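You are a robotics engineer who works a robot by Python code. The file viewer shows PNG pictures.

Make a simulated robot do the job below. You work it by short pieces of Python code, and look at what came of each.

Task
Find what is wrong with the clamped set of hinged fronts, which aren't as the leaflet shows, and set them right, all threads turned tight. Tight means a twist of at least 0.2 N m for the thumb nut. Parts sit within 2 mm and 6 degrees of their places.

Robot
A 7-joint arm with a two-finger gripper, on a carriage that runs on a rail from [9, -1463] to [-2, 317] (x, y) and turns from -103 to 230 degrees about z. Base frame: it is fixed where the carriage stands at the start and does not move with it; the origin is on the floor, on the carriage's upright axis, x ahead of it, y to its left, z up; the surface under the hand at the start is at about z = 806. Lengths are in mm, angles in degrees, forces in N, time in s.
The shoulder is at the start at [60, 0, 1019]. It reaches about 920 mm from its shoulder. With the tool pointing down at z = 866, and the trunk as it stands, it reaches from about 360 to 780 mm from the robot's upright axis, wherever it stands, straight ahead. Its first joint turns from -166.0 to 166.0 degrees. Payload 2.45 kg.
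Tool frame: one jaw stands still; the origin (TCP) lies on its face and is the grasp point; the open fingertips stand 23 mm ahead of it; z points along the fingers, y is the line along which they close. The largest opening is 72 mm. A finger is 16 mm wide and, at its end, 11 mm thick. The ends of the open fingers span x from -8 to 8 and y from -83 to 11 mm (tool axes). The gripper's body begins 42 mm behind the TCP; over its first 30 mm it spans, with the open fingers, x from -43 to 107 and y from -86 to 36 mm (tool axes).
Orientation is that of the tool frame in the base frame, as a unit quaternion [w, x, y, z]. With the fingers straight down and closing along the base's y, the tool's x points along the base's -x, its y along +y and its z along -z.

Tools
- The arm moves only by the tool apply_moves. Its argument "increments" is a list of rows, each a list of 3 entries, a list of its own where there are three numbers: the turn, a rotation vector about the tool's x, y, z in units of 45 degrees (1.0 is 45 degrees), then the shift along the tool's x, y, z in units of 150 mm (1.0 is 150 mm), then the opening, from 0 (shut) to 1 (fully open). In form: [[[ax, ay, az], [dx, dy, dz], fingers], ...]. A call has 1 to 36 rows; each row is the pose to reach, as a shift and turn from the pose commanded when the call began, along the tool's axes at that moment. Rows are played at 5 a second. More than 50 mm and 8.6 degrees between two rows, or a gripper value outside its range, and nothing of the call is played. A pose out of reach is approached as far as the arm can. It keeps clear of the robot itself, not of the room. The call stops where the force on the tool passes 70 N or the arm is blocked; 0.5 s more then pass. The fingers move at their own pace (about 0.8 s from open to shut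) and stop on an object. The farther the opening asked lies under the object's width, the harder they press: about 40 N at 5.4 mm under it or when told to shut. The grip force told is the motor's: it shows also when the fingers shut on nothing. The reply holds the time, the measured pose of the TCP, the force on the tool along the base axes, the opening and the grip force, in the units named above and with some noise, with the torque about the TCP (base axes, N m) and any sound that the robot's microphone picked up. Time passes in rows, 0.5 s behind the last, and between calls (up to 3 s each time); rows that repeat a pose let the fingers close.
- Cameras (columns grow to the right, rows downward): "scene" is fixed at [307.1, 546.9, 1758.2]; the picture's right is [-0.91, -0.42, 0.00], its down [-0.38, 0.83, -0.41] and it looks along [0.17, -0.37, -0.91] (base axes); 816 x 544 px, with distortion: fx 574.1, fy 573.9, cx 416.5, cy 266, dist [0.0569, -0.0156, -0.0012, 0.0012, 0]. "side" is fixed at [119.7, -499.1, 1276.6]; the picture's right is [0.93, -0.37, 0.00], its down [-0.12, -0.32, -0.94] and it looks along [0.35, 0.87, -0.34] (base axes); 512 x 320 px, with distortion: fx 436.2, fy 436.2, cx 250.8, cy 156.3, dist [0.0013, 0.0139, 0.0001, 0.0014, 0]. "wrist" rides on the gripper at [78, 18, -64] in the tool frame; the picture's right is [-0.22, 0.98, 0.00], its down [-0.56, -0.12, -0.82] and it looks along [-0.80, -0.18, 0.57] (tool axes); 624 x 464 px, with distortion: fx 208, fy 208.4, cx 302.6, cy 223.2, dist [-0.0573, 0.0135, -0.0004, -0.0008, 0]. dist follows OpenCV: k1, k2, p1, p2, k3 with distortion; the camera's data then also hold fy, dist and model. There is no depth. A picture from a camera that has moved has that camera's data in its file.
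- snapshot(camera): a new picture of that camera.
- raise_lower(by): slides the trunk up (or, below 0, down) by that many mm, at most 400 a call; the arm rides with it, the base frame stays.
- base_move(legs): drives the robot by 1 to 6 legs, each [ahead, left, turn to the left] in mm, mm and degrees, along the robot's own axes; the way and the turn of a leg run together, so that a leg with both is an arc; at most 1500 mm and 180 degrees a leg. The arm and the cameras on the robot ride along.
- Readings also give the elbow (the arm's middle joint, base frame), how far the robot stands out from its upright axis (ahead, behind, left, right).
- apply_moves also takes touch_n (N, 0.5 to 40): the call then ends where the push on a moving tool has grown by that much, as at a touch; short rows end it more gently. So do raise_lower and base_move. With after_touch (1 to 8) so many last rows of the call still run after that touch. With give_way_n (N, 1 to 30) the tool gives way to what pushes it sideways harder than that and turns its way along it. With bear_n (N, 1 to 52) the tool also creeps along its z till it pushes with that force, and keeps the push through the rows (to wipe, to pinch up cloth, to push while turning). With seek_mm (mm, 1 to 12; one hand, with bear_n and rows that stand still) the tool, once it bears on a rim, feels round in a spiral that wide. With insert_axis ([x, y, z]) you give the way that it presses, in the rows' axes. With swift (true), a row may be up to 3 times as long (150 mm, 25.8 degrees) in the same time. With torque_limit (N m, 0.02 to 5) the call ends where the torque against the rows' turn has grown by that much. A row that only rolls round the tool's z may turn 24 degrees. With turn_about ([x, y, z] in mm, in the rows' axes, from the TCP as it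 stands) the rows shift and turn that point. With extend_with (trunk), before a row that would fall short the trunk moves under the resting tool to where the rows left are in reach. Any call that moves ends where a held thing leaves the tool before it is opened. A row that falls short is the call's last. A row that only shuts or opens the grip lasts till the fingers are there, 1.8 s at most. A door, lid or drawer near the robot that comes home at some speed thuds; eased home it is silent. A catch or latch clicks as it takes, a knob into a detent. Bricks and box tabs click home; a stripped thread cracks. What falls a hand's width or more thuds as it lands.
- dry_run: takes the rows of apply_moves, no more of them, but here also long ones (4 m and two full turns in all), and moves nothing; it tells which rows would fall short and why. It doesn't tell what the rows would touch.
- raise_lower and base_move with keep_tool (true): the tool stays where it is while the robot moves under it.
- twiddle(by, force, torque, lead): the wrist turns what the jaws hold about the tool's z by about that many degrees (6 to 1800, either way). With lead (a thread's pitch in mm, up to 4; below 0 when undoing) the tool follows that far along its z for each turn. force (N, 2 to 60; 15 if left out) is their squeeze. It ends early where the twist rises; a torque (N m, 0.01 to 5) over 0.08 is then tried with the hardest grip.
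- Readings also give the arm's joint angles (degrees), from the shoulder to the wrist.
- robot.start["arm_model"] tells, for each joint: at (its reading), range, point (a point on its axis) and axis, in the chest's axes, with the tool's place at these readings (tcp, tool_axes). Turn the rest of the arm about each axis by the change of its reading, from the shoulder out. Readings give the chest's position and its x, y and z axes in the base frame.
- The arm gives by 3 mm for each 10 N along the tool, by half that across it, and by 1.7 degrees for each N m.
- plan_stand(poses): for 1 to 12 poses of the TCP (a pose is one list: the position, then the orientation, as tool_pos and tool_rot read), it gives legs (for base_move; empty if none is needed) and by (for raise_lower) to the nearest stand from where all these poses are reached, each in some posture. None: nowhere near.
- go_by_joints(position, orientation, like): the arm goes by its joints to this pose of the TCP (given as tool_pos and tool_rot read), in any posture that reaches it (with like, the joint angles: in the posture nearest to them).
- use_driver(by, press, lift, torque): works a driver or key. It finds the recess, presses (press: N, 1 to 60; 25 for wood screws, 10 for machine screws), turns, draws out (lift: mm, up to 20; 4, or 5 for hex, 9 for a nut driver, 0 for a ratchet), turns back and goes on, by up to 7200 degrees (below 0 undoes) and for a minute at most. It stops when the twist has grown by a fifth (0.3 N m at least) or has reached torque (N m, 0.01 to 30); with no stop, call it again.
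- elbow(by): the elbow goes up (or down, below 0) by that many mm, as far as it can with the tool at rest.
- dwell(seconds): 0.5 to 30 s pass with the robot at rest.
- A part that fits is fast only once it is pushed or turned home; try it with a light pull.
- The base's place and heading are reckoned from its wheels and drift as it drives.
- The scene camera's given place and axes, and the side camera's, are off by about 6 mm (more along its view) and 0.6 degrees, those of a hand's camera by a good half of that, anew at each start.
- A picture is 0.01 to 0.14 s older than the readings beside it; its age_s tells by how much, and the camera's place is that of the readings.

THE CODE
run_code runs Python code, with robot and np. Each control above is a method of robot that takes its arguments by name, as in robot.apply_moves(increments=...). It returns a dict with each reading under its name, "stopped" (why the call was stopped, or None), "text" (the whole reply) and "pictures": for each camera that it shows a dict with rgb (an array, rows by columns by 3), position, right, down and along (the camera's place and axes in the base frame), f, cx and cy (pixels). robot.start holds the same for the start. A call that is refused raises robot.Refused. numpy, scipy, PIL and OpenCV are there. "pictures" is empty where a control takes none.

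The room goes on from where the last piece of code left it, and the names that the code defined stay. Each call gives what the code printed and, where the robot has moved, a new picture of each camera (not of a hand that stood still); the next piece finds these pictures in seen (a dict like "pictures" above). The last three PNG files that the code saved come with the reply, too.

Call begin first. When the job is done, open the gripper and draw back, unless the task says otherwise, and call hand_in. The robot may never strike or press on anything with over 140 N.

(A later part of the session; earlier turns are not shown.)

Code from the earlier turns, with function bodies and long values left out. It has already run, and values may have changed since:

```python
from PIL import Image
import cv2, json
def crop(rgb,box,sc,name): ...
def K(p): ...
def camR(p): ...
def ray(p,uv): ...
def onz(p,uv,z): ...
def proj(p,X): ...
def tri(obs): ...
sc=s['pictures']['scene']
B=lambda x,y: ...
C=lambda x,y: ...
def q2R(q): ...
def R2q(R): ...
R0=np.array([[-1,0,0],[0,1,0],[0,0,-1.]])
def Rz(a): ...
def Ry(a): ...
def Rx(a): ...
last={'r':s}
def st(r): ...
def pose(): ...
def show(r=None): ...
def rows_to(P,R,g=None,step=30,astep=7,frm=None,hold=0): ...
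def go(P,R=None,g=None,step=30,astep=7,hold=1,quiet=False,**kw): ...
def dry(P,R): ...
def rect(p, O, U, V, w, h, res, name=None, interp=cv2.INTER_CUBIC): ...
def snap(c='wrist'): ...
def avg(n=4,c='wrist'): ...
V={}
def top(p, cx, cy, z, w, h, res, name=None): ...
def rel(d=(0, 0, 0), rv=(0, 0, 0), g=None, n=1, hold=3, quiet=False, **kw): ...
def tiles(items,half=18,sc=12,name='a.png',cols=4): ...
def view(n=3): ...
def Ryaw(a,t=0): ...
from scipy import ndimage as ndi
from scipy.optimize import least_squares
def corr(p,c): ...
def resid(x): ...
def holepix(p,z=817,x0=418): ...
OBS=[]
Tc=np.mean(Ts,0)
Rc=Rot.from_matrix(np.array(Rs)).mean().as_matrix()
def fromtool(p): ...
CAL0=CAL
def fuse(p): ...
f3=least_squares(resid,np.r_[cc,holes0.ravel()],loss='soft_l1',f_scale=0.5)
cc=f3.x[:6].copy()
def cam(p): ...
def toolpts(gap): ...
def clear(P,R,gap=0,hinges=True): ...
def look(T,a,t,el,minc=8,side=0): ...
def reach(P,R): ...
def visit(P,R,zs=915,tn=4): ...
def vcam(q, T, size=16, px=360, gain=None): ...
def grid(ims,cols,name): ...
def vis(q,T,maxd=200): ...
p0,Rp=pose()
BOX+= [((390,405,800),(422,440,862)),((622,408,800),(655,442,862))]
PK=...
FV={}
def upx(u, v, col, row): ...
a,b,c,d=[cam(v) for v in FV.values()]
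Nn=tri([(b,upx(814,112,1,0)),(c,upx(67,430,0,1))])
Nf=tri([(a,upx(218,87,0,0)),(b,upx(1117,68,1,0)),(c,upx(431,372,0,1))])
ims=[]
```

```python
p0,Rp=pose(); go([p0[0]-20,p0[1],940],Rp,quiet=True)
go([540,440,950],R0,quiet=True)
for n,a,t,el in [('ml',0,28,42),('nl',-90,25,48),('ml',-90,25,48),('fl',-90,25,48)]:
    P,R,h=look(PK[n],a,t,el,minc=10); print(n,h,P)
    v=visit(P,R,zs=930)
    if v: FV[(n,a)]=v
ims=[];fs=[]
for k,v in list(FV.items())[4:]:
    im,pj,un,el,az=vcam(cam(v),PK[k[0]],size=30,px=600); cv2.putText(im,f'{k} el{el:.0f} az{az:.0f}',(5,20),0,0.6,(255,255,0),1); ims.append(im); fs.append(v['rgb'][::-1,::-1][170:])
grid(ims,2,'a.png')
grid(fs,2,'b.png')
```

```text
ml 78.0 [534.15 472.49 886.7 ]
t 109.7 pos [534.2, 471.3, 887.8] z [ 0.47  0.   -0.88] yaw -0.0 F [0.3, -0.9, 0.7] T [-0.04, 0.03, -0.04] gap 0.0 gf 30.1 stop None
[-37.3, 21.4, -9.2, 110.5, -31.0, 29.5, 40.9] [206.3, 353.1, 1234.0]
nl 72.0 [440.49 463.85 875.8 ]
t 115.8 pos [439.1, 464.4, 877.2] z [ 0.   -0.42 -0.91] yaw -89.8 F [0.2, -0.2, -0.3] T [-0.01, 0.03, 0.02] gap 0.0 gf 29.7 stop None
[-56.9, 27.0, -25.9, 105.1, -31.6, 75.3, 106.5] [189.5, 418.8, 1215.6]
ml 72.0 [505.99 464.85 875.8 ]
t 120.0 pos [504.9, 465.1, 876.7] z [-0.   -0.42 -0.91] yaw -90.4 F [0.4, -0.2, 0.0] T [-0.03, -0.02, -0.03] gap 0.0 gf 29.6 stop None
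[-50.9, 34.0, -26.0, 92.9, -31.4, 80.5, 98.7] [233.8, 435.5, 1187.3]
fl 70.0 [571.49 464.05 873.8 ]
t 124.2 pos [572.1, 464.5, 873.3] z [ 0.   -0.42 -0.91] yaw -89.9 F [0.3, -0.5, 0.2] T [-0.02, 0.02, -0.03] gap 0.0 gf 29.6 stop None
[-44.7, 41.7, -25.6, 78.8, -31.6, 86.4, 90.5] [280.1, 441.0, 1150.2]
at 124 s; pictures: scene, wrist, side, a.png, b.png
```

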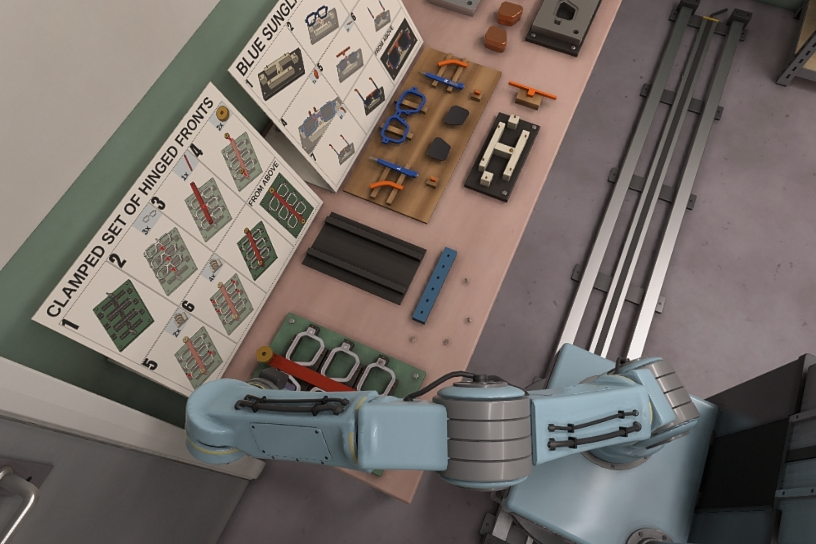

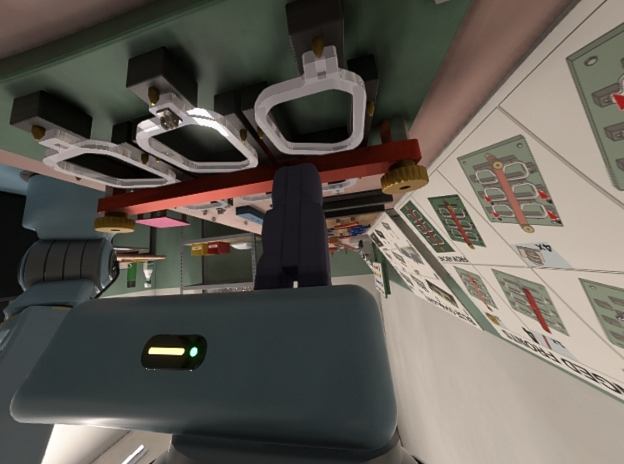

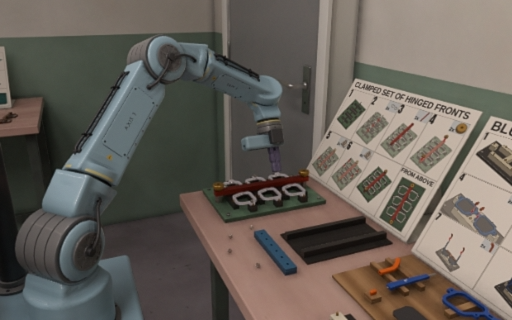

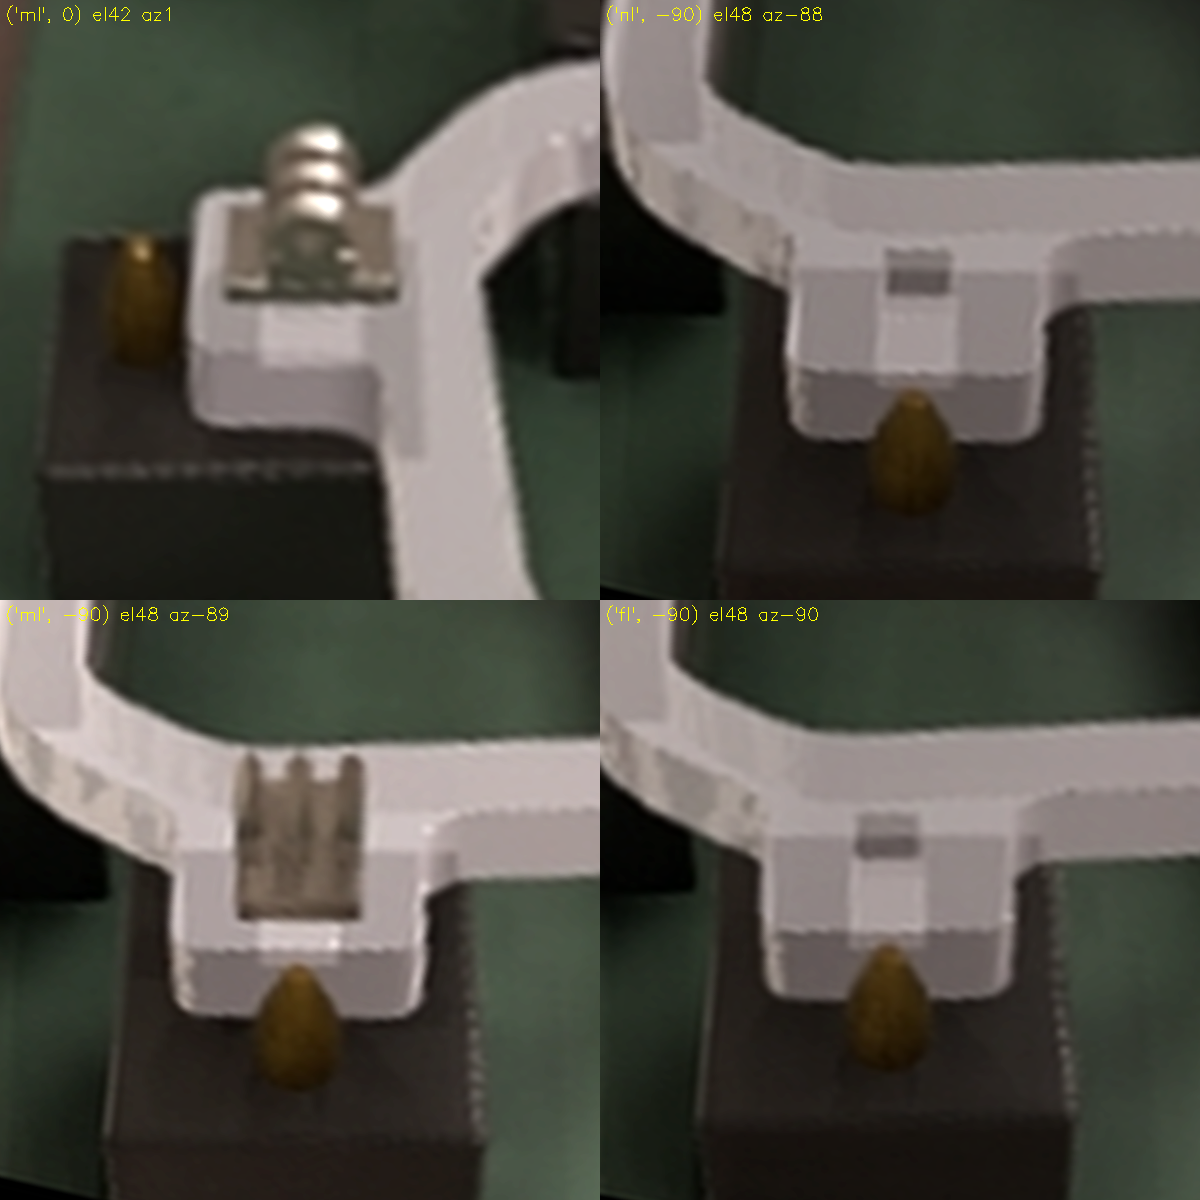

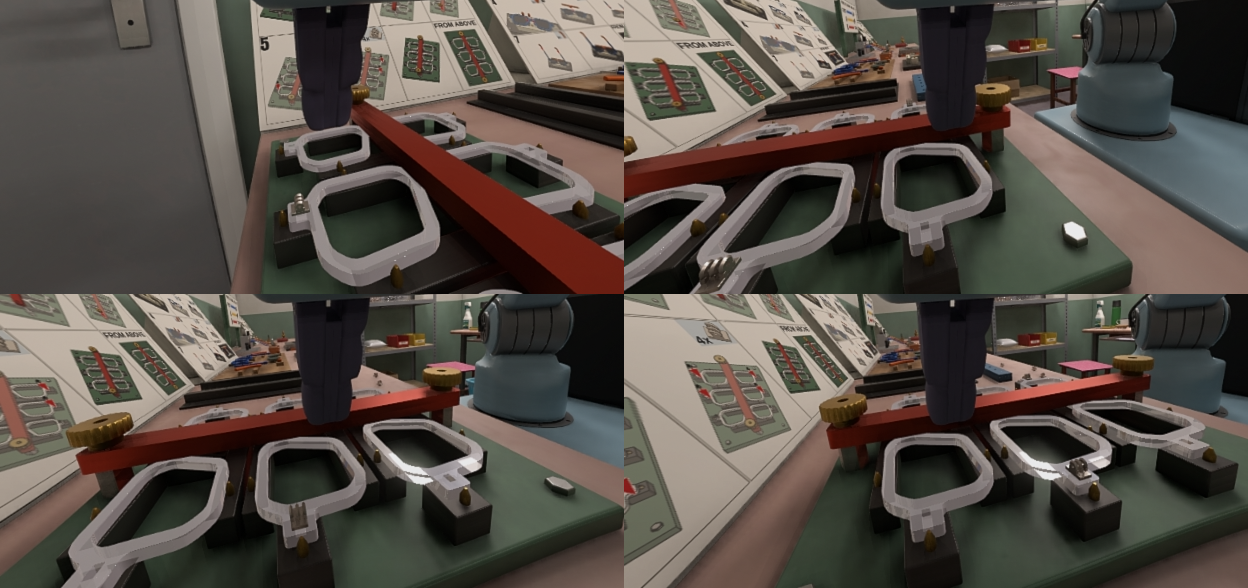

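```python
p0,Rp=pose(); go([p0[0],p0[1],940],Rp,quiet=True)
go([600,410,940],R0,quiet=True)
NV={}
for n,N in [('far',np.array([636.3,423.4,858.])),('near',np.array([403.7,419.3,858.5]))]:
    for j,dx in enumerate([45,10]):
        go(N+[dx,0,52],R0,hold=3); NV[(n,j)]=(view(),N)
ims=[]
for k,(v,N) in NV.items():
    im=top(cam(v),N[0],N[1],N[2],50,50,10); im=np.ascontiguousarray(im); cv2.circle(im,(250,250),140,(0,255,255),1); cv2.drawMarker(im,(250,250),(0,255,255)); ims.append(im)
grid(ims,2,'a.png')
```

```text
t 129.9 pos [682.6, 422.8, 908.7] z [ 0.   -0.01 -1.  ] yaw 0.3 F [0.1, -0.4, -0.1] T [-0.02, 0.0, 0.02] gap 0.0 gf 29.2 stop None
t 131.0 pos [647.2, 423.4, 908.5] z [-0.  0. -1.] yaw -0.2 F [-0.2, -0.2, -0.5] T [-0.01, -0.03, -0.01] gap 0.0 gf 29.5 stop None
t 133.1 pos [447.9, 417.8, 911.7] z [ 0.  0. -1.] yaw 0.1 F [-0.4, -0.8, 0.0] T [-0.01, 0.0, 0.02] gap 0.0 gf 29.4 stop None
t 134.2 pos [413.9, 418.7, 911.3] z [-0. -0. -1.] yaw 0.2 F [0.2, -0.3, -0.3] T [0.02, 0.01, 0.02] gap 0.0 gf 29.2 stop None
at 134 s; pictures: scene, wrist, side, a.png
```

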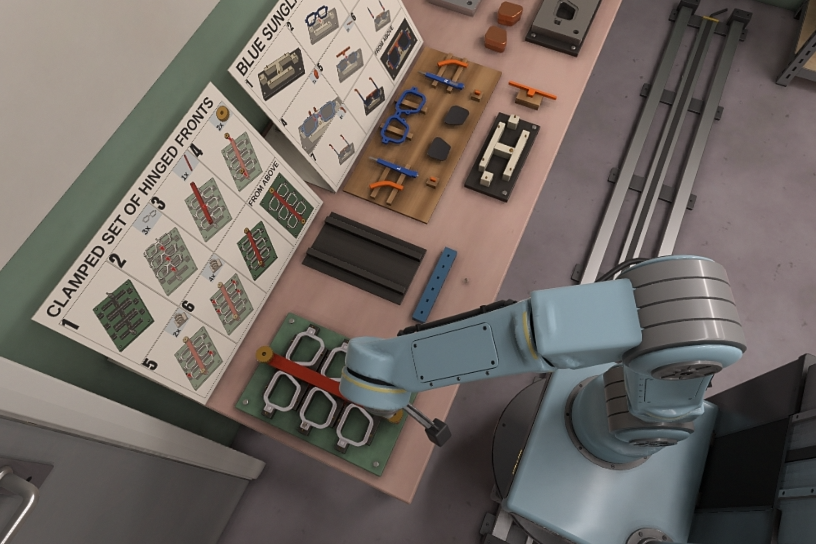

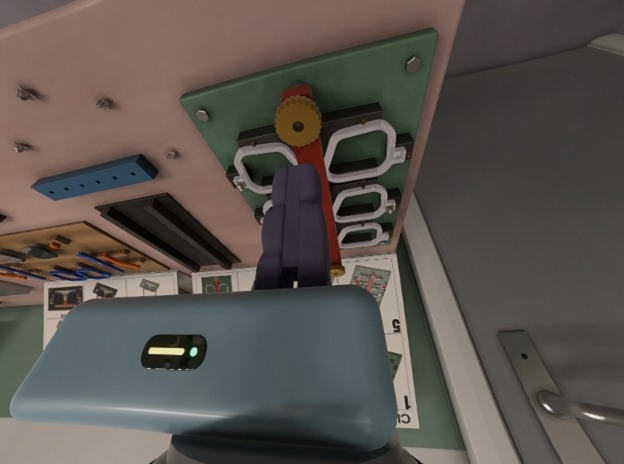

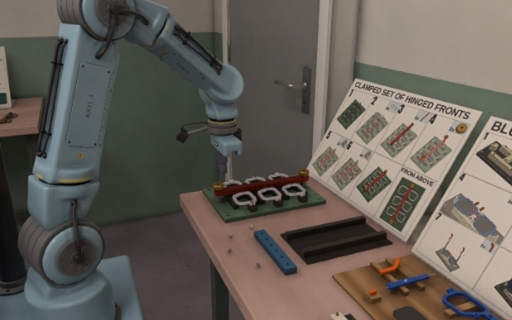

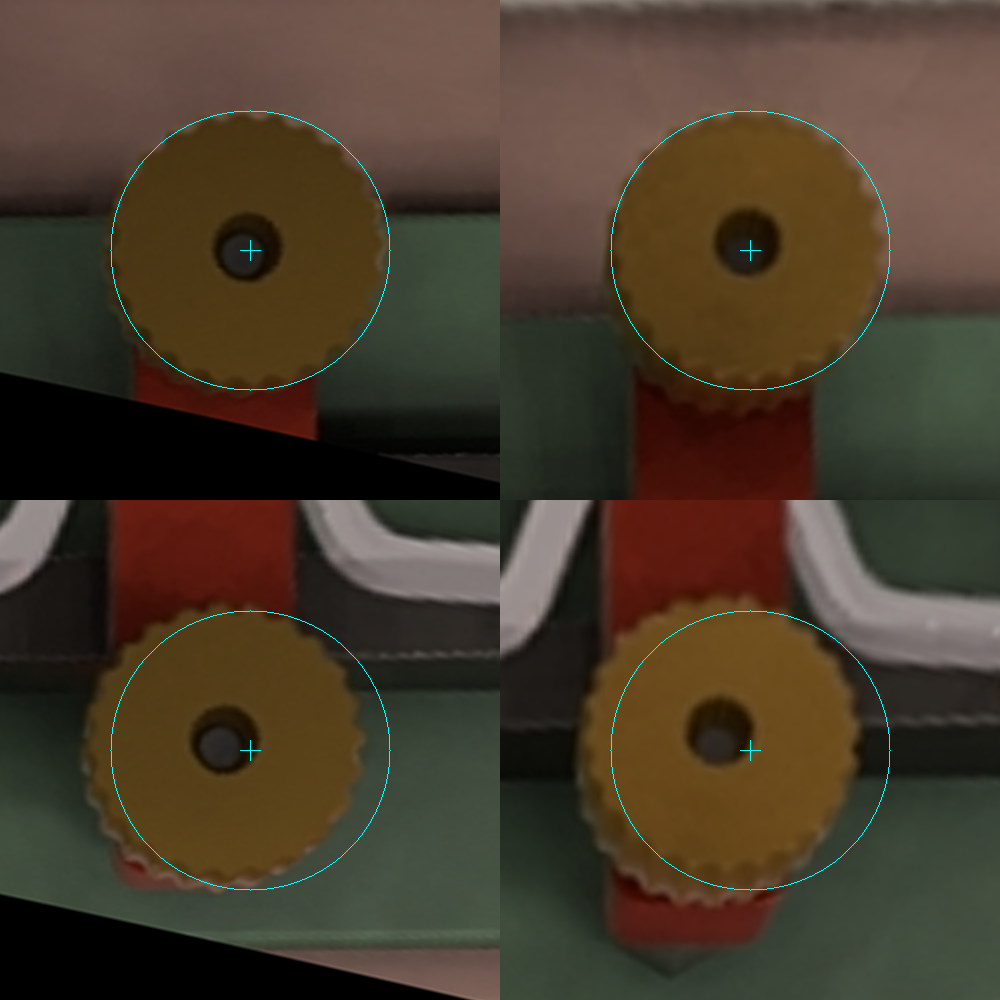

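```python
Nn=np.array([405.0,422.1,858.8]); Nf=np.array([636.7,423.7,858.8])
go(Nn+[0,17,45],R0,g=42/72,hold=4)
r=go(Nn+[0,17,13],R0,step=4,touch_n=4,hold=2)
v=view(); 
ims=[vcam(cam(v),Nn,size=70,px=700,gain=1.5)[0]]
grid(ims,1,'a.png')
```

```text
t 135.3 pos [406.3, 438.8, 902.9] z [ 0.  0. -1.] yaw -0.5 F [0.5, -0.4, 0.8] T [0.0, 0.0, 0.0] gap 41.6 gf 0.1 stop None
t 137.5 pos [404.0, 439.9, 872.9] z [ 0.  0. -1.] yaw 0.1 F [0.0, 0.8, 0.0] T [0.0, -0.03, 0.03] gap 41.6 gf 0.2 stop None
at 138 s; pictures: scene, wrist, side, a.png
```

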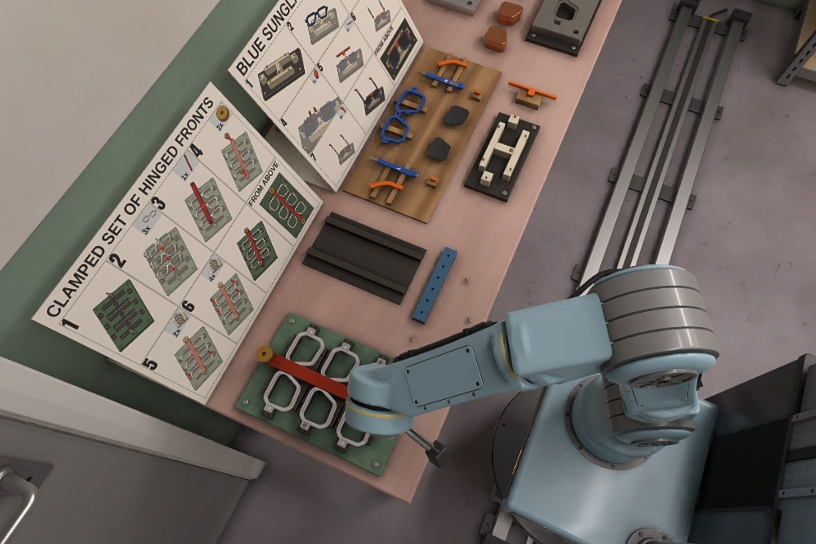

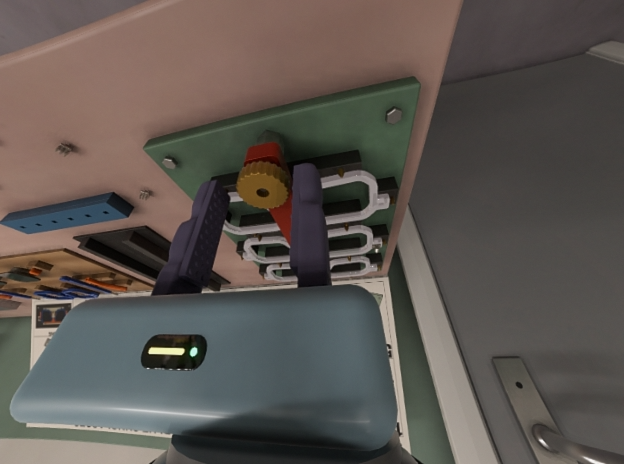

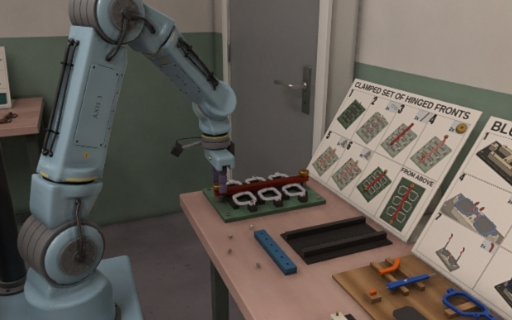

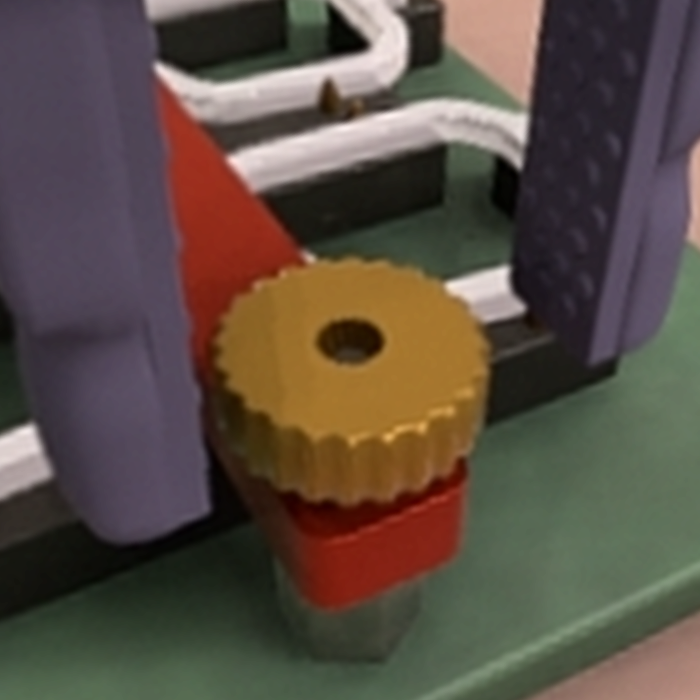

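```python
rel([0.6,-3.2,-1.2],n=3,touch_n=3)
rel(g=25/72,hold=4)
r=st(robot.twiddle(by=360,force=20,torque=0.3,lead=1.0)); print(r['text'])
```

```text
t 138.9 pos [405.0, 437.7, 870.8] z [ 0.  0. -1.] yaw 0.1 F [0.5, -0.5, -0.2] T [-0.03, -0.01, -0.02] gap 41.6 gf 0.1 stop None
t 140.3 pos [405.7, 435.3, 870.9] z [ 0. -0. -1.] yaw -0.0 F [-1.9, -5.2, 0.7] T [-0.06, 0.02, 0.03] gap 26.3 gf 11.2 stop None
time_s: 156.2
tool_pos: [414.0, 416.0, 869.4]
tool_rot: [0.01, 0.916, 0.402, 0.006]
contact_force: [1.4, -1.0, -0.5]
mean force: [0.84, -0.6, 0.04]
wrist_torque: [-0.01, -0.05, 0.0]
finger_gap: 40.1
gripper_force: 0.0
joint angles: [-45.0, 14.9, -22.2, 121.1, -7.3, 51.9, 137.8]
elbow: [169.4, 336.1, 1251.2]
trunk travel left (down, up): [-353.0, 237.0]
robot x, y, heading: [-3.5, 246.1, -0.0]
stands out: [508.0, 228.0, 280.0, 1922.0]
chest position: [-1.0, 247.9, 869.3]
chest axes: [[1.0, -0.003, -0.0001], [0.003, 1.0, 0.0001], [0.0001, -0.0001, 1.0]]
fingers rolled: 123.0
strokes: 3
stopped: the twist at the wrist rose to the torque asked for
at 156 s; pictures: scene, wrist, side
```

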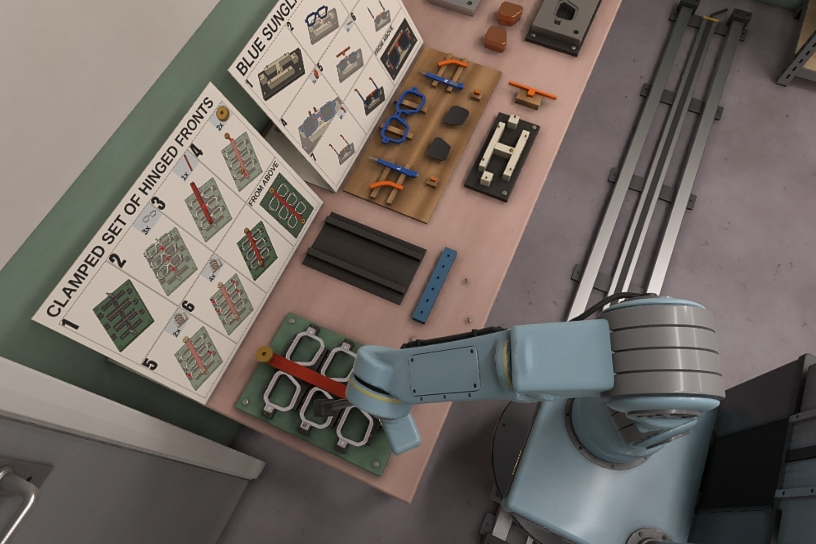

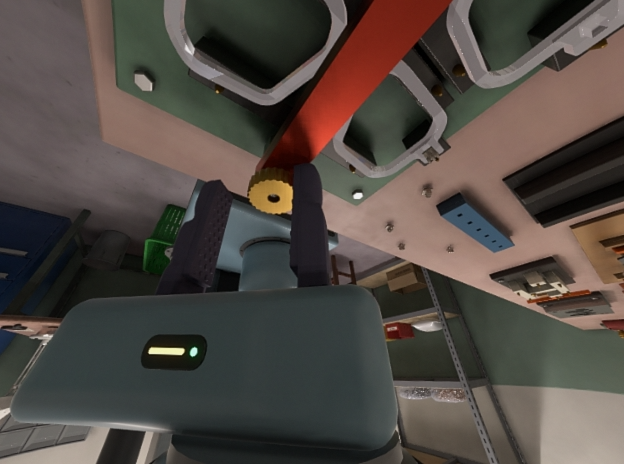

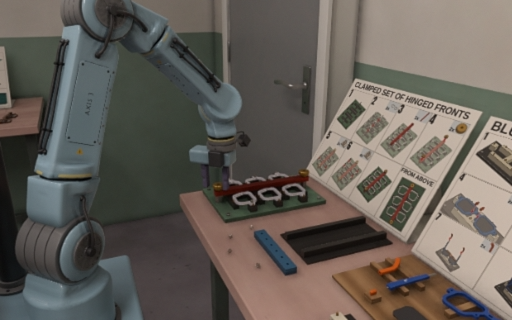

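```python
v=view(); q=cam(v); print(onz(q,(273.5,198.5),858.8), v['tp'])
s2=avg(4,'scene')
a=top(sc,517,425,812,230,320,3); b=top(s2,517,425,812,230,320,3)
grid([a,b],2,'a.png')
grid([vcam(q,Nn,size=70,px=700,gain=1.5)[0]],1,'b.png')
```

```text
[400.85 421.71 858.8 ] [414.  416.  869.4]
at 156 s; pictures: a.png, b.png
```

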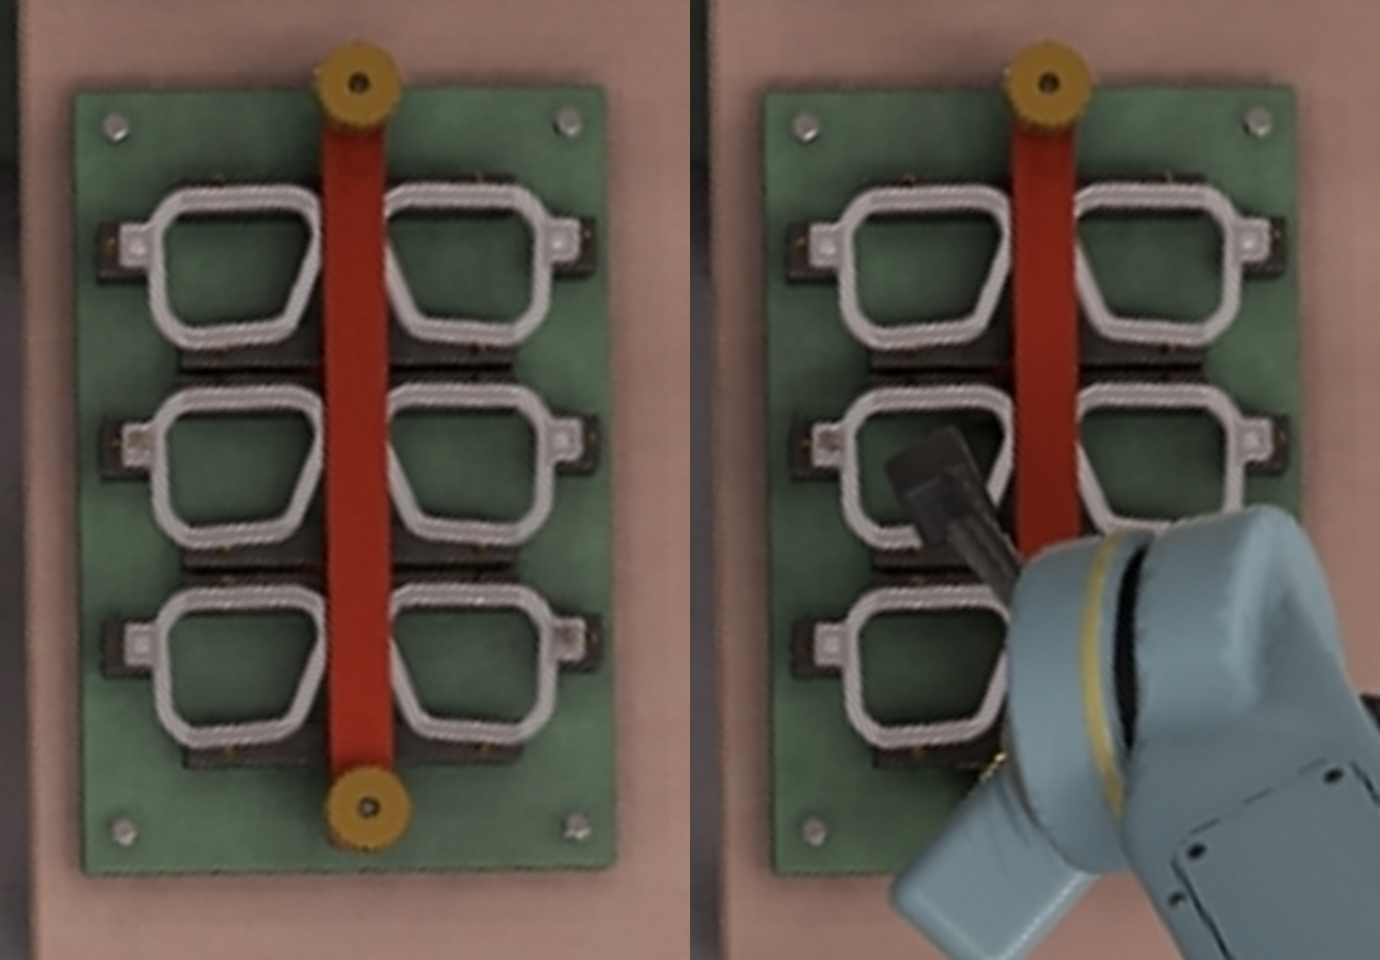

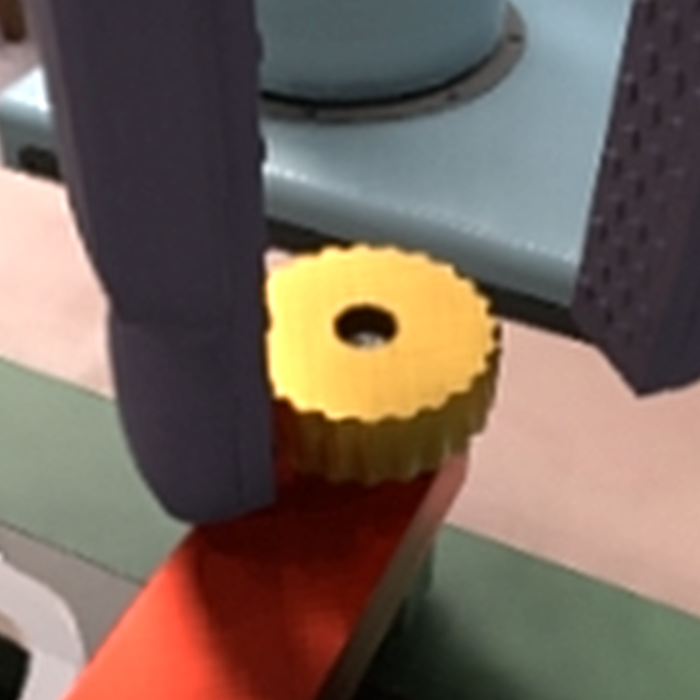

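```python
p0,Rp=pose()
rel(Rp@np.array([0,3,0.]),hold=1); rel([0,0,40],n=4,hold=1)
def nutc(v,N):
    q=cam(v); im=top(q,N[0],N[1],N[2],30,30,10).astype(float)
    g=im[...,0]; bg=np.median(g[np.hypot(*np.mgrid[-150:150,-150:150])<100])
    m=ndi.binary_fill_holes(g<0.62*bg); lab,n=ndi.label(m)
    best=None
    for k in range(1,n+1):
        a=(lab==k).sum(); c=ndi.center_of_mass(lab==k)
        if 2000<a<5000: best=np.array([N[0]+15-(c[0]+.5)/10,N[1]+15-(c[1]+.5)/10,N[2]])
    return best,im.astype(np.uint8)
ims=[];ob=[]
for a,d in [(-133,10),(-133,45),(-60,45),(0,45),(0,10),(90,45),(90,10)]:
    go(Nn+Rz(a)@np.array([d,0,52]),Ryaw(a),hold=3,quiet=True); v=view(); c,im=nutc(v,Nn); ims.append(im); print(a,d,c,last['r']['joint angles'])
    if c is not None: ob.append((cam(v),proj(cam(v),c)[0]))
print(tri(ob))
grid(ims,4,'a.png')
```

```text
t 156.7 pos [414.7, 414.9, 871.2] z [ 0.02 -0.01 -1.  ] yaw -132.7 F [-3.2, 2.0, 0.6] T [0.02, 0.07, 0.01] gap 25.8 gf 3.4 stop None
t 158.1 pos [414.5, 412.7, 911.1] z [ 0.02 -0.01 -1.  ] yaw -132.6 F [-0.6, 0.1, -0.3] T [-0.04, 0.0, 0.03] gap 25.1 gf 0.1 stop None
-133 10 [401.16 421.18 858.8 ] [-46.3, 10.1, -22.5, 119.1, -11.8, 60.7, 137.9]
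-133 45 None [-46.1, 5.0, -23.0, 125.6, -12.7, 58.0, 138.7]
-60 45 [403.36 421.64 858.8 ] [-34.2, 10.8, -15.6, 117.1, -13.1, 61.4, 60.2]
0 45 [404.69 422.87 858.8 ] [-27.8, 15.3, -4.3, 110.5, -15.9, 63.6, 5.3]
0 10 [404.66 422.56 858.8 ] [-29.5, 11.3, -3.7, 116.5, -15.6, 61.1, 8.7]
90 45 [403.26 423.37 858.8 ] [-21.9, 13.0, 12.1, 114.3, -19.9, 61.9, -71.0]
90 10 [403.31 425.07 858.8 ] [-18.5, 10.9, 11.0, 117.3, -18.7, 60.7, -75.5]
(array([403.15, 422.87, 862.21]), [array([-0.9, -0.7]), array([-0.6, -0.7]), array([-1.9, -1.6]), array([-0.4,  0.7]), array([-0.7,  1.3]), array([-0.8, -0.3])])
at 171 s; pictures: scene, wrist, side, a.png
```

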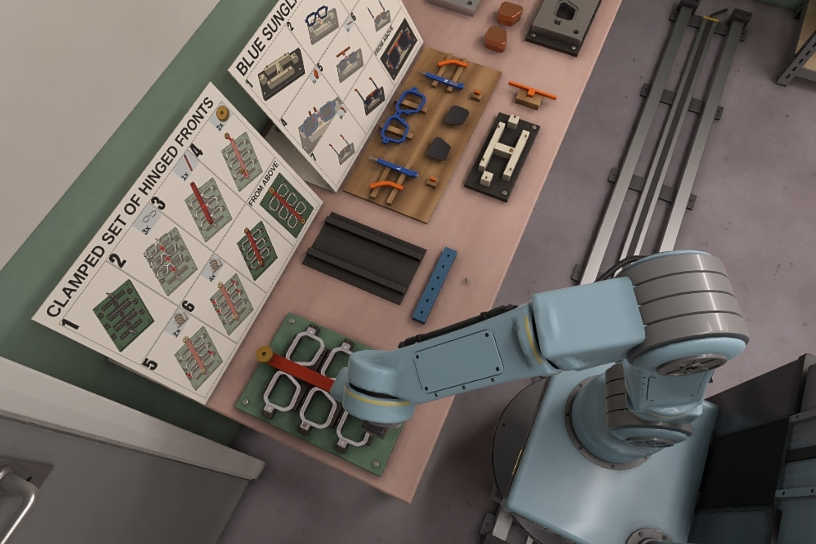

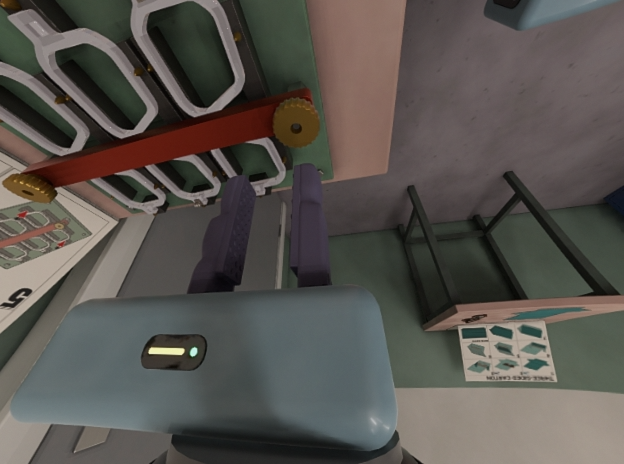

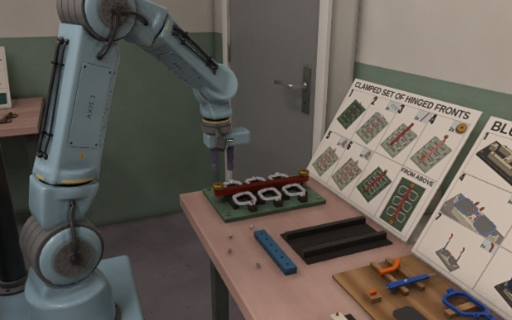

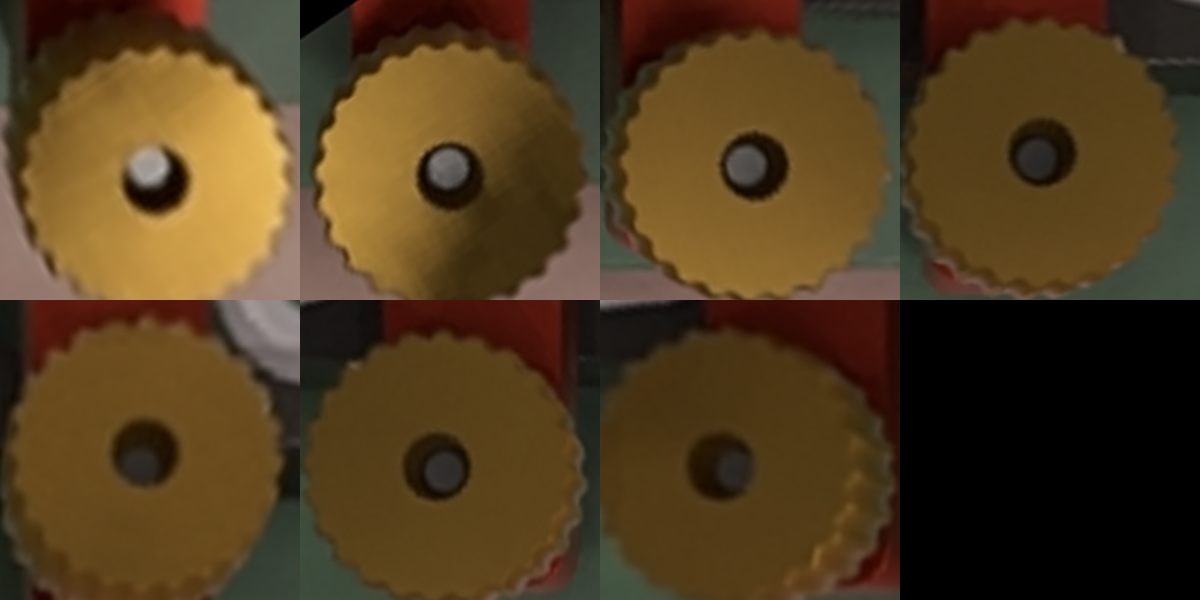

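```python
go([400,330,930],Ryaw(45),quiet=True); go([420,230,900],Ryaw(90),quiet=True)
go([370,200,870],Ryaw(90),hold=2)
GV=[]
for g in [72,54,36,18,6]:
    rel(g=g/72,hold=5,quiet=True); v=view(6); v['gap']=last['r']['finger_gap']; GV.append(v); print(v['gap'])
def toolcam(p,c=None):
    q=dict(p); q['position']=Tc.copy(); q['right'],q['down'],q['along']=Rc[:,0],Rc[:,1],Rc[:,2]; return corr(q,cc if c is None else c)
def zoom(p,uv,half,sc,pts=(),gain=1.0,segs=()):
    u,v=int(round(uv[0])),int(round(uv[1]))
    im=np.array(Image.fromarray(p['rgb']).crop((u-half,v-half,u+half,v+half)).resize((2*half*sc,2*half*sc),Image.BICUBIC)).astype(float)
    im=np.ascontiguousarray(np.clip(im*gain,0,255).astype(np.uint8))
    T=lambda x:(int(round((x[0]-(u-half)+.5)*sc-.5)),int(round((x[1]-(v-half)+.5)*sc-.5)))
    for x in pts: cv2.drawMarker(im,T(x),(0,255,255),cv2.MARKER_CROSS,9,1)
    for a,b in segs: cv2.line(im,T(a),T(b),(0,255,255),1)
    cv2.putText(im,f'{u-half},{v-half} x{sc}',(3,14),0,0.45,(255,255,0),1)
    return im
ims=[]
for v in GV:
    q=toolcam(v); g=v['gap']; pts=proj(q,[[8,-g,23],[-8,-g,23],[8,-g,0],[8,-g-11,23]])
    ims.append(zoom(v,pts[0]+[3,10],25,10,pts,gain=1.8))
q=toolcam(GV[0]); pts=proj(q,[[8,0,23],[-8,0,23],[8,11,23],[8,0,0]]); ims.append(zoom(GV[0],pts[0]+[8,10],25,10,pts,gain=1.8))
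grid(ims,3,'a.png')
```

```text
t 176.1 pos [370.7, 201.3, 871.7] z [ 0.  0. -1.] yaw 90.2 F [0.3, 0.8, 0.7] T [0.02, -0.01, 0.02] gap 25.1 gf 0.1 stop None
71.8
54.0
36.0
18.1
6.0
at 185 s; pictures: scene, wrist, side, a.png
```

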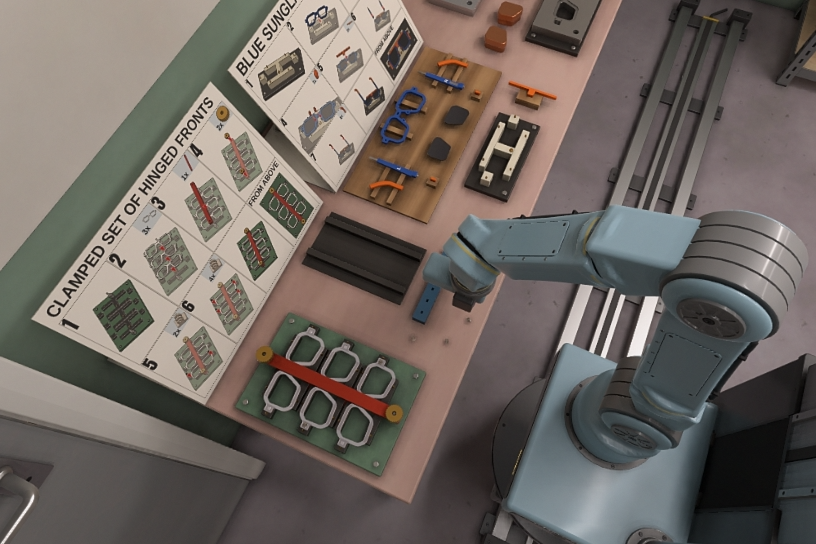

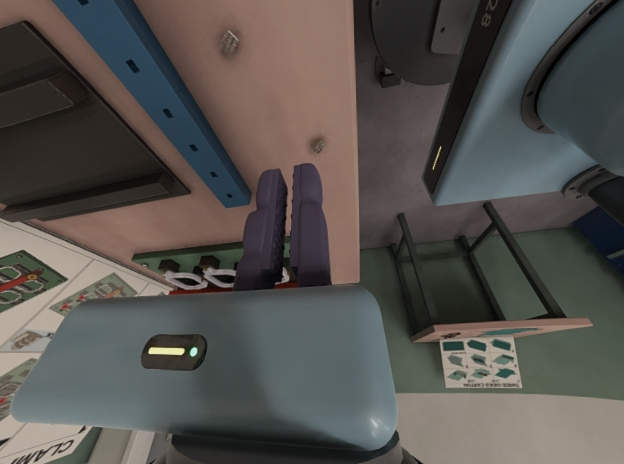

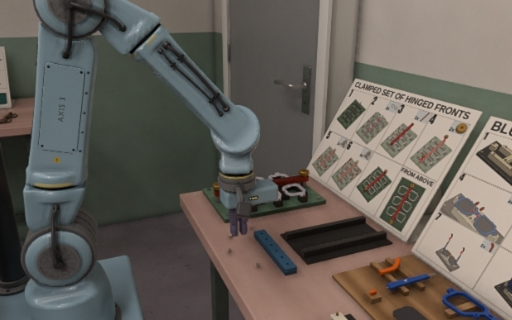

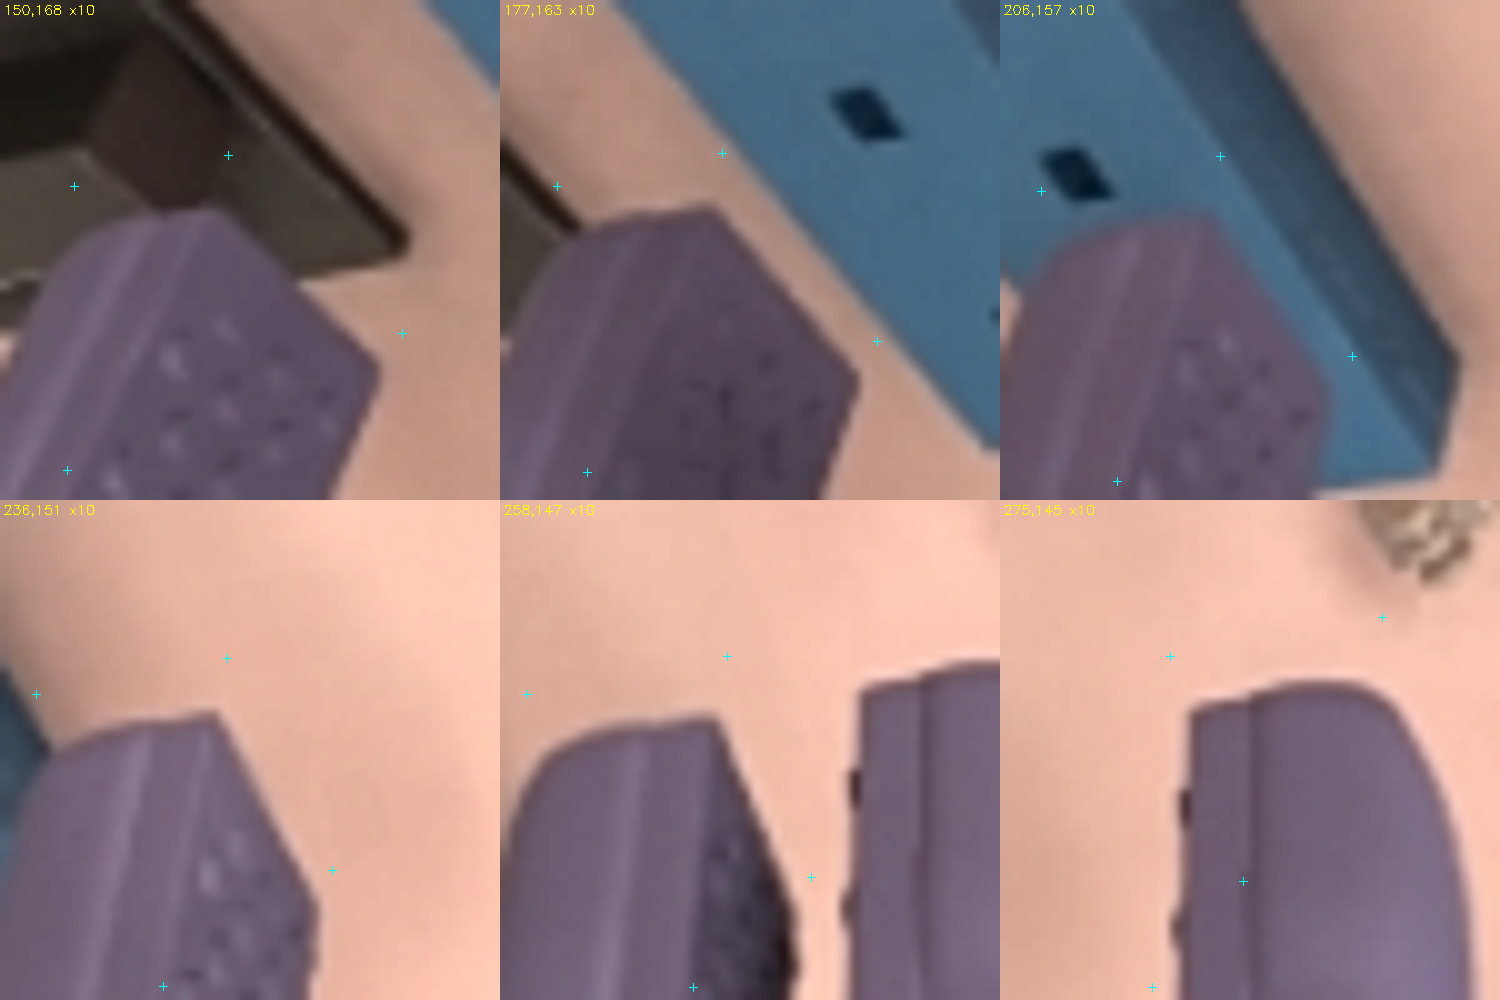

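```python
gaps=[71.8,54,36,18.1,6]
cA=[(171.3,188.1),(197.7,183.0),(226.0,177.5),(257.2,171.6),(279.1,168.1)]
cBk=[(187.8,204.5),(212.7,200.3),(238.7,195.7),(267.5,191.3)]
def tq(g,c=None):
    q=toolcam(GV[0],c); q['position']=q['position']+[0,g,0]; return q
print(tri([(tq(g),u) for g,u in zip(gaps,cA)]))
print(tri([(tq(g),u) for g,u in zip(gaps,cBk)]))
nutpx=[(-133,10,(155,178)),(-133,45,(150,176)),(-60,45,(154,165)),(0,45,(142,152)),(0,10,(145,153)),(90,45,(137,166)),(90,10,(120,166))]
CF=[fuse(p) for p in CAL0]
def res2(x,wf=1.0):
    c=x[:6]; Hs=x[6:24].reshape(-1,3); pv=x[24:24+6*16].reshape(-1,6); hw,dy,dz=x[-3:]
    ps=[corr(corr(p,pv[j]),c) for j,p in enumerate(CF)]
    r=[(proj(ps[j],Hs[k])[0]-uv)/0.25 for j,k,uv in OBS]
    r.append((pv/np.array([.4,.4,.4,.06,.06,.06])).ravel())
    q=toolcam(GV[0],c)
    for g,u in zip(gaps,cA): r.append((proj(q,[hw,-g-dy,23+dz])[0]-u)/0.3*wf)
    for g,u in zip(gaps,cBk): r.append((proj(q,[-hw,-g-dy,23+dz])[0]-u)/0.3*wf)
    r.append((proj(q,[hw,dy,23+dz])[0]-(293.5,165.4))/0.3*wf)
    r.append([(hw-8)/0.7,(dy-0.3)/0.3,dz/0.3]); r.append((Hs[:,2]-Hs[:,2].mean())/0.1)
    return np.concatenate(r)
x0=np.r_[cc,f3.x[6:],np.zeros(96),8,0.3,0]
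f4=least_squares(res2,x0,loss='soft_l1',f_scale=2)
print(f4.x[:6],f4.x[6:24].reshape(-1,3),f4.x[-3:],np.sqrt(np.mean(f4.fun**2)),f4.fun[-29:])
print(Tc+Rc@f4.x[:3]); print(f4.x[24:120].reshape(-1,6).std(0))
J=f4.jac; print(np.sqrt(np.diag(np.linalg.inv(J.T@J)))[:9])
```

```text
(array([ 6.52, -0.95, 20.58]), [array([-0.1,  0. ]), array([-0.1,  0. ]), array([0.3, 0. ]), array([-0.1,  0.2]), array([-0. , -0.3])])
(array([-8.28, -0.69, 20.41]), [array([ 0. , -0.1]), array([-0.2, -0. ]), array([0.4, 0.2]), array([-0.2, -0. ])])
[ 4.08 -0.34  4.52 -0.26 -0.19 -0.15] [[438.44 239.48 814.3 ]
 [438.61 215.53 814.33]
 [438.77 191.6  814.35]
 [438.95 167.68 814.37]
 [439.11 143.71 814.34]
 [439.27 119.8  814.37]] [ 7.51  0.75 -0.1 ] 0.45172106620685115 [-0.17  0.03 -0.3   0.06  1.15  0.2  -0.33  0.81  0.13 -0.88  0.38 -0.48 -0.75 -0.15  1.11  0.58 -0.94 -0.03 -0.65 -0.35 -0.7   1.51 -0.33 -0.42
 -0.13  0.04  0.3  -0.07  0.27]
[ 74.14  20.91 -60.77]
[0.31 0.29 0.24 0.02 0.02 0.02]
[0.27 0.37 0.32 0.13 0.13 0.07 0.18 0.28 0.58]
at 185 s; pictures: none, as the robot has not moved
```

```python
cc_old=cc.copy(); cc=f4.x[:6].copy(); Tcam=Tc+Rc@cc[:3]
ob2=[(corr(corr(q,-cc_old),cc),u) for q,u in ob]
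print('near nut',tri(ob2))
a,b,c,d=[cam(v) for v in list(FV.values())[:4]]
print(tri([(b,upx(814,112,1,0)),(c,upx(67,430,0,1))]),tri([(a,upx(218,87,0,0)),(b,upx(1117,68,1,0)),(c,upx(431,372,0,1))]))
for k,(v,N) in NV.items():
    c_,im=nutc(v,(Nf if k[0]=='far' else Nn)*[1,1,0]+[0,0,856]); print(k,c_)
# pin tips
def oldun(v,T,size,px,uv):
    q=corr(fuse(v),cc_old); im,pj,un,el,az=vcam(q,T,size=size,px=px); return proj(q,un(uv))[0]
print('pin nr',tri([(cam(FV[('nr',0)]),oldun(FV[('nr',0)],PK['nr'],30,600,(456,230))),(cam(FV[('nr',90)]),oldun(FV[('nr',90)],PK['nr'],30,600,(271,368)))]))
print('plate corner nr',tri([(cam(FV[('nr',0)]),oldun(FV[('nr',0)],PK['nr'],30,600,(370,294))),(cam(FV[('nr',90)]),oldun(FV[('nr',90)],PK['nr'],30,600,(208,319)))]))
print('pin ml',tri([(cam(FV[('ml',0)]),oldun(FV[('ml',0)],PK['ml'],30,600,(139,238))),(cam(FV[('ml',-90)]),oldun(FV[('ml',-90)],PK['ml'],30,600,(298,370)))]))
print('plate corner ml',tri([(cam(FV[('ml',0)]),oldun(FV[('ml',0)],PK['ml'],30,600,(225,300))),(cam(FV[('ml',-90)]),oldun(FV[('ml',-90)],PK['ml'],30,600,(360,319)))]))
```

```text
near nut (array([403.05, 422.82, 858.53]), [array([-0.6, -0.8]), array([-0.4,  0.1]), array([-1.6, -0.9]), array([-0.2,  0.4]), array([-0.1,  1.9]), array([-0.4, -0.6])])
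(array([403.59, 420.22, 856.03]), [array([-0.3, -1.9]), array([0.2, 2.1])]) (array([635.45, 422.57, 856.26]), [array([-0.2, -0.8]), array([-0. ,  1.7]), array([ 0. , -0.8])])
('far', 0) [623.05 412.95 856.  ]
('far', 1) [625.21 435.64 856.  ]
('near', 0) [404.04 421.94 856.  ]
('near', 1) [404.9  422.29 856.  ]
pin nr (array([461.81, 344.24, 833.58]), [array([-1.6, -1.5]), array([-0.9,  2.7])])
plate corner nr (array([458.87, 348.41, 832.24]), [array([-1.5, -1.5]), array([-0.9,  2.3])])
pin ml (array([526.59, 500.87, 832.76]), [array([ 0.1, -0.1]), array([0.1, 0.2])])
plate corner ml (array([523.7 , 496.59, 831.41]), [array([ 0., -0.]), array([0., 0.])])
at 185 s; pictures: none, as the robot has not moved
```

```python
go([400,230,930],Ryaw(90),g=42/72,quiet=True)
Nf=np.array([635.5,423.5,857.5]); Nn=np.array([403.3,422.6,857.5])
go(Nf+[0,0,70],Ryaw(50),quiet=True)
ims=[]
for a,d in [(50,45),(50,10),(-20,30)]:
    go(Nf+Rz(a)@np.array([d,0,52]),Ryaw(a),hold=3); v=view(); im=np.ascontiguousarray(top(cam(v),Nf[0],Nf[1],Nf[2],40,40,10)); cv2.circle(im,(200,200),138,(0,255,255),1); cv2.drawMarker(im,(200,200),(0,255,255)); ims.append(im)
grid(ims,3,'a.png')
```

```text
t 189.7 pos [664.2, 460.1, 910.3] z [-0. -0. -1.] yaw 49.8 F [-0.2, -0.8, -0.1] T [-0.02, -0.05, 0.02] gap 42.2 gf 0.0 stop None
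t 190.8 pos [640.6, 430.4, 908.7] z [-0.    0.01 -1.  ] yaw 49.5 F [0.2, 0.3, 0.3] T [0.01, -0.02, -0.02] gap 42.2 gf 0.0 stop None
t 193.5 pos [663.9, 413.5, 910.0] z [ 0.  0. -1.] yaw -19.9 F [1.0, 0.3, 0.3] T [0.03, 0.02, 0.04] gap 42.2 gf 0.1 stop None
at 194 s; pictures: scene, wrist, side, a.png
```

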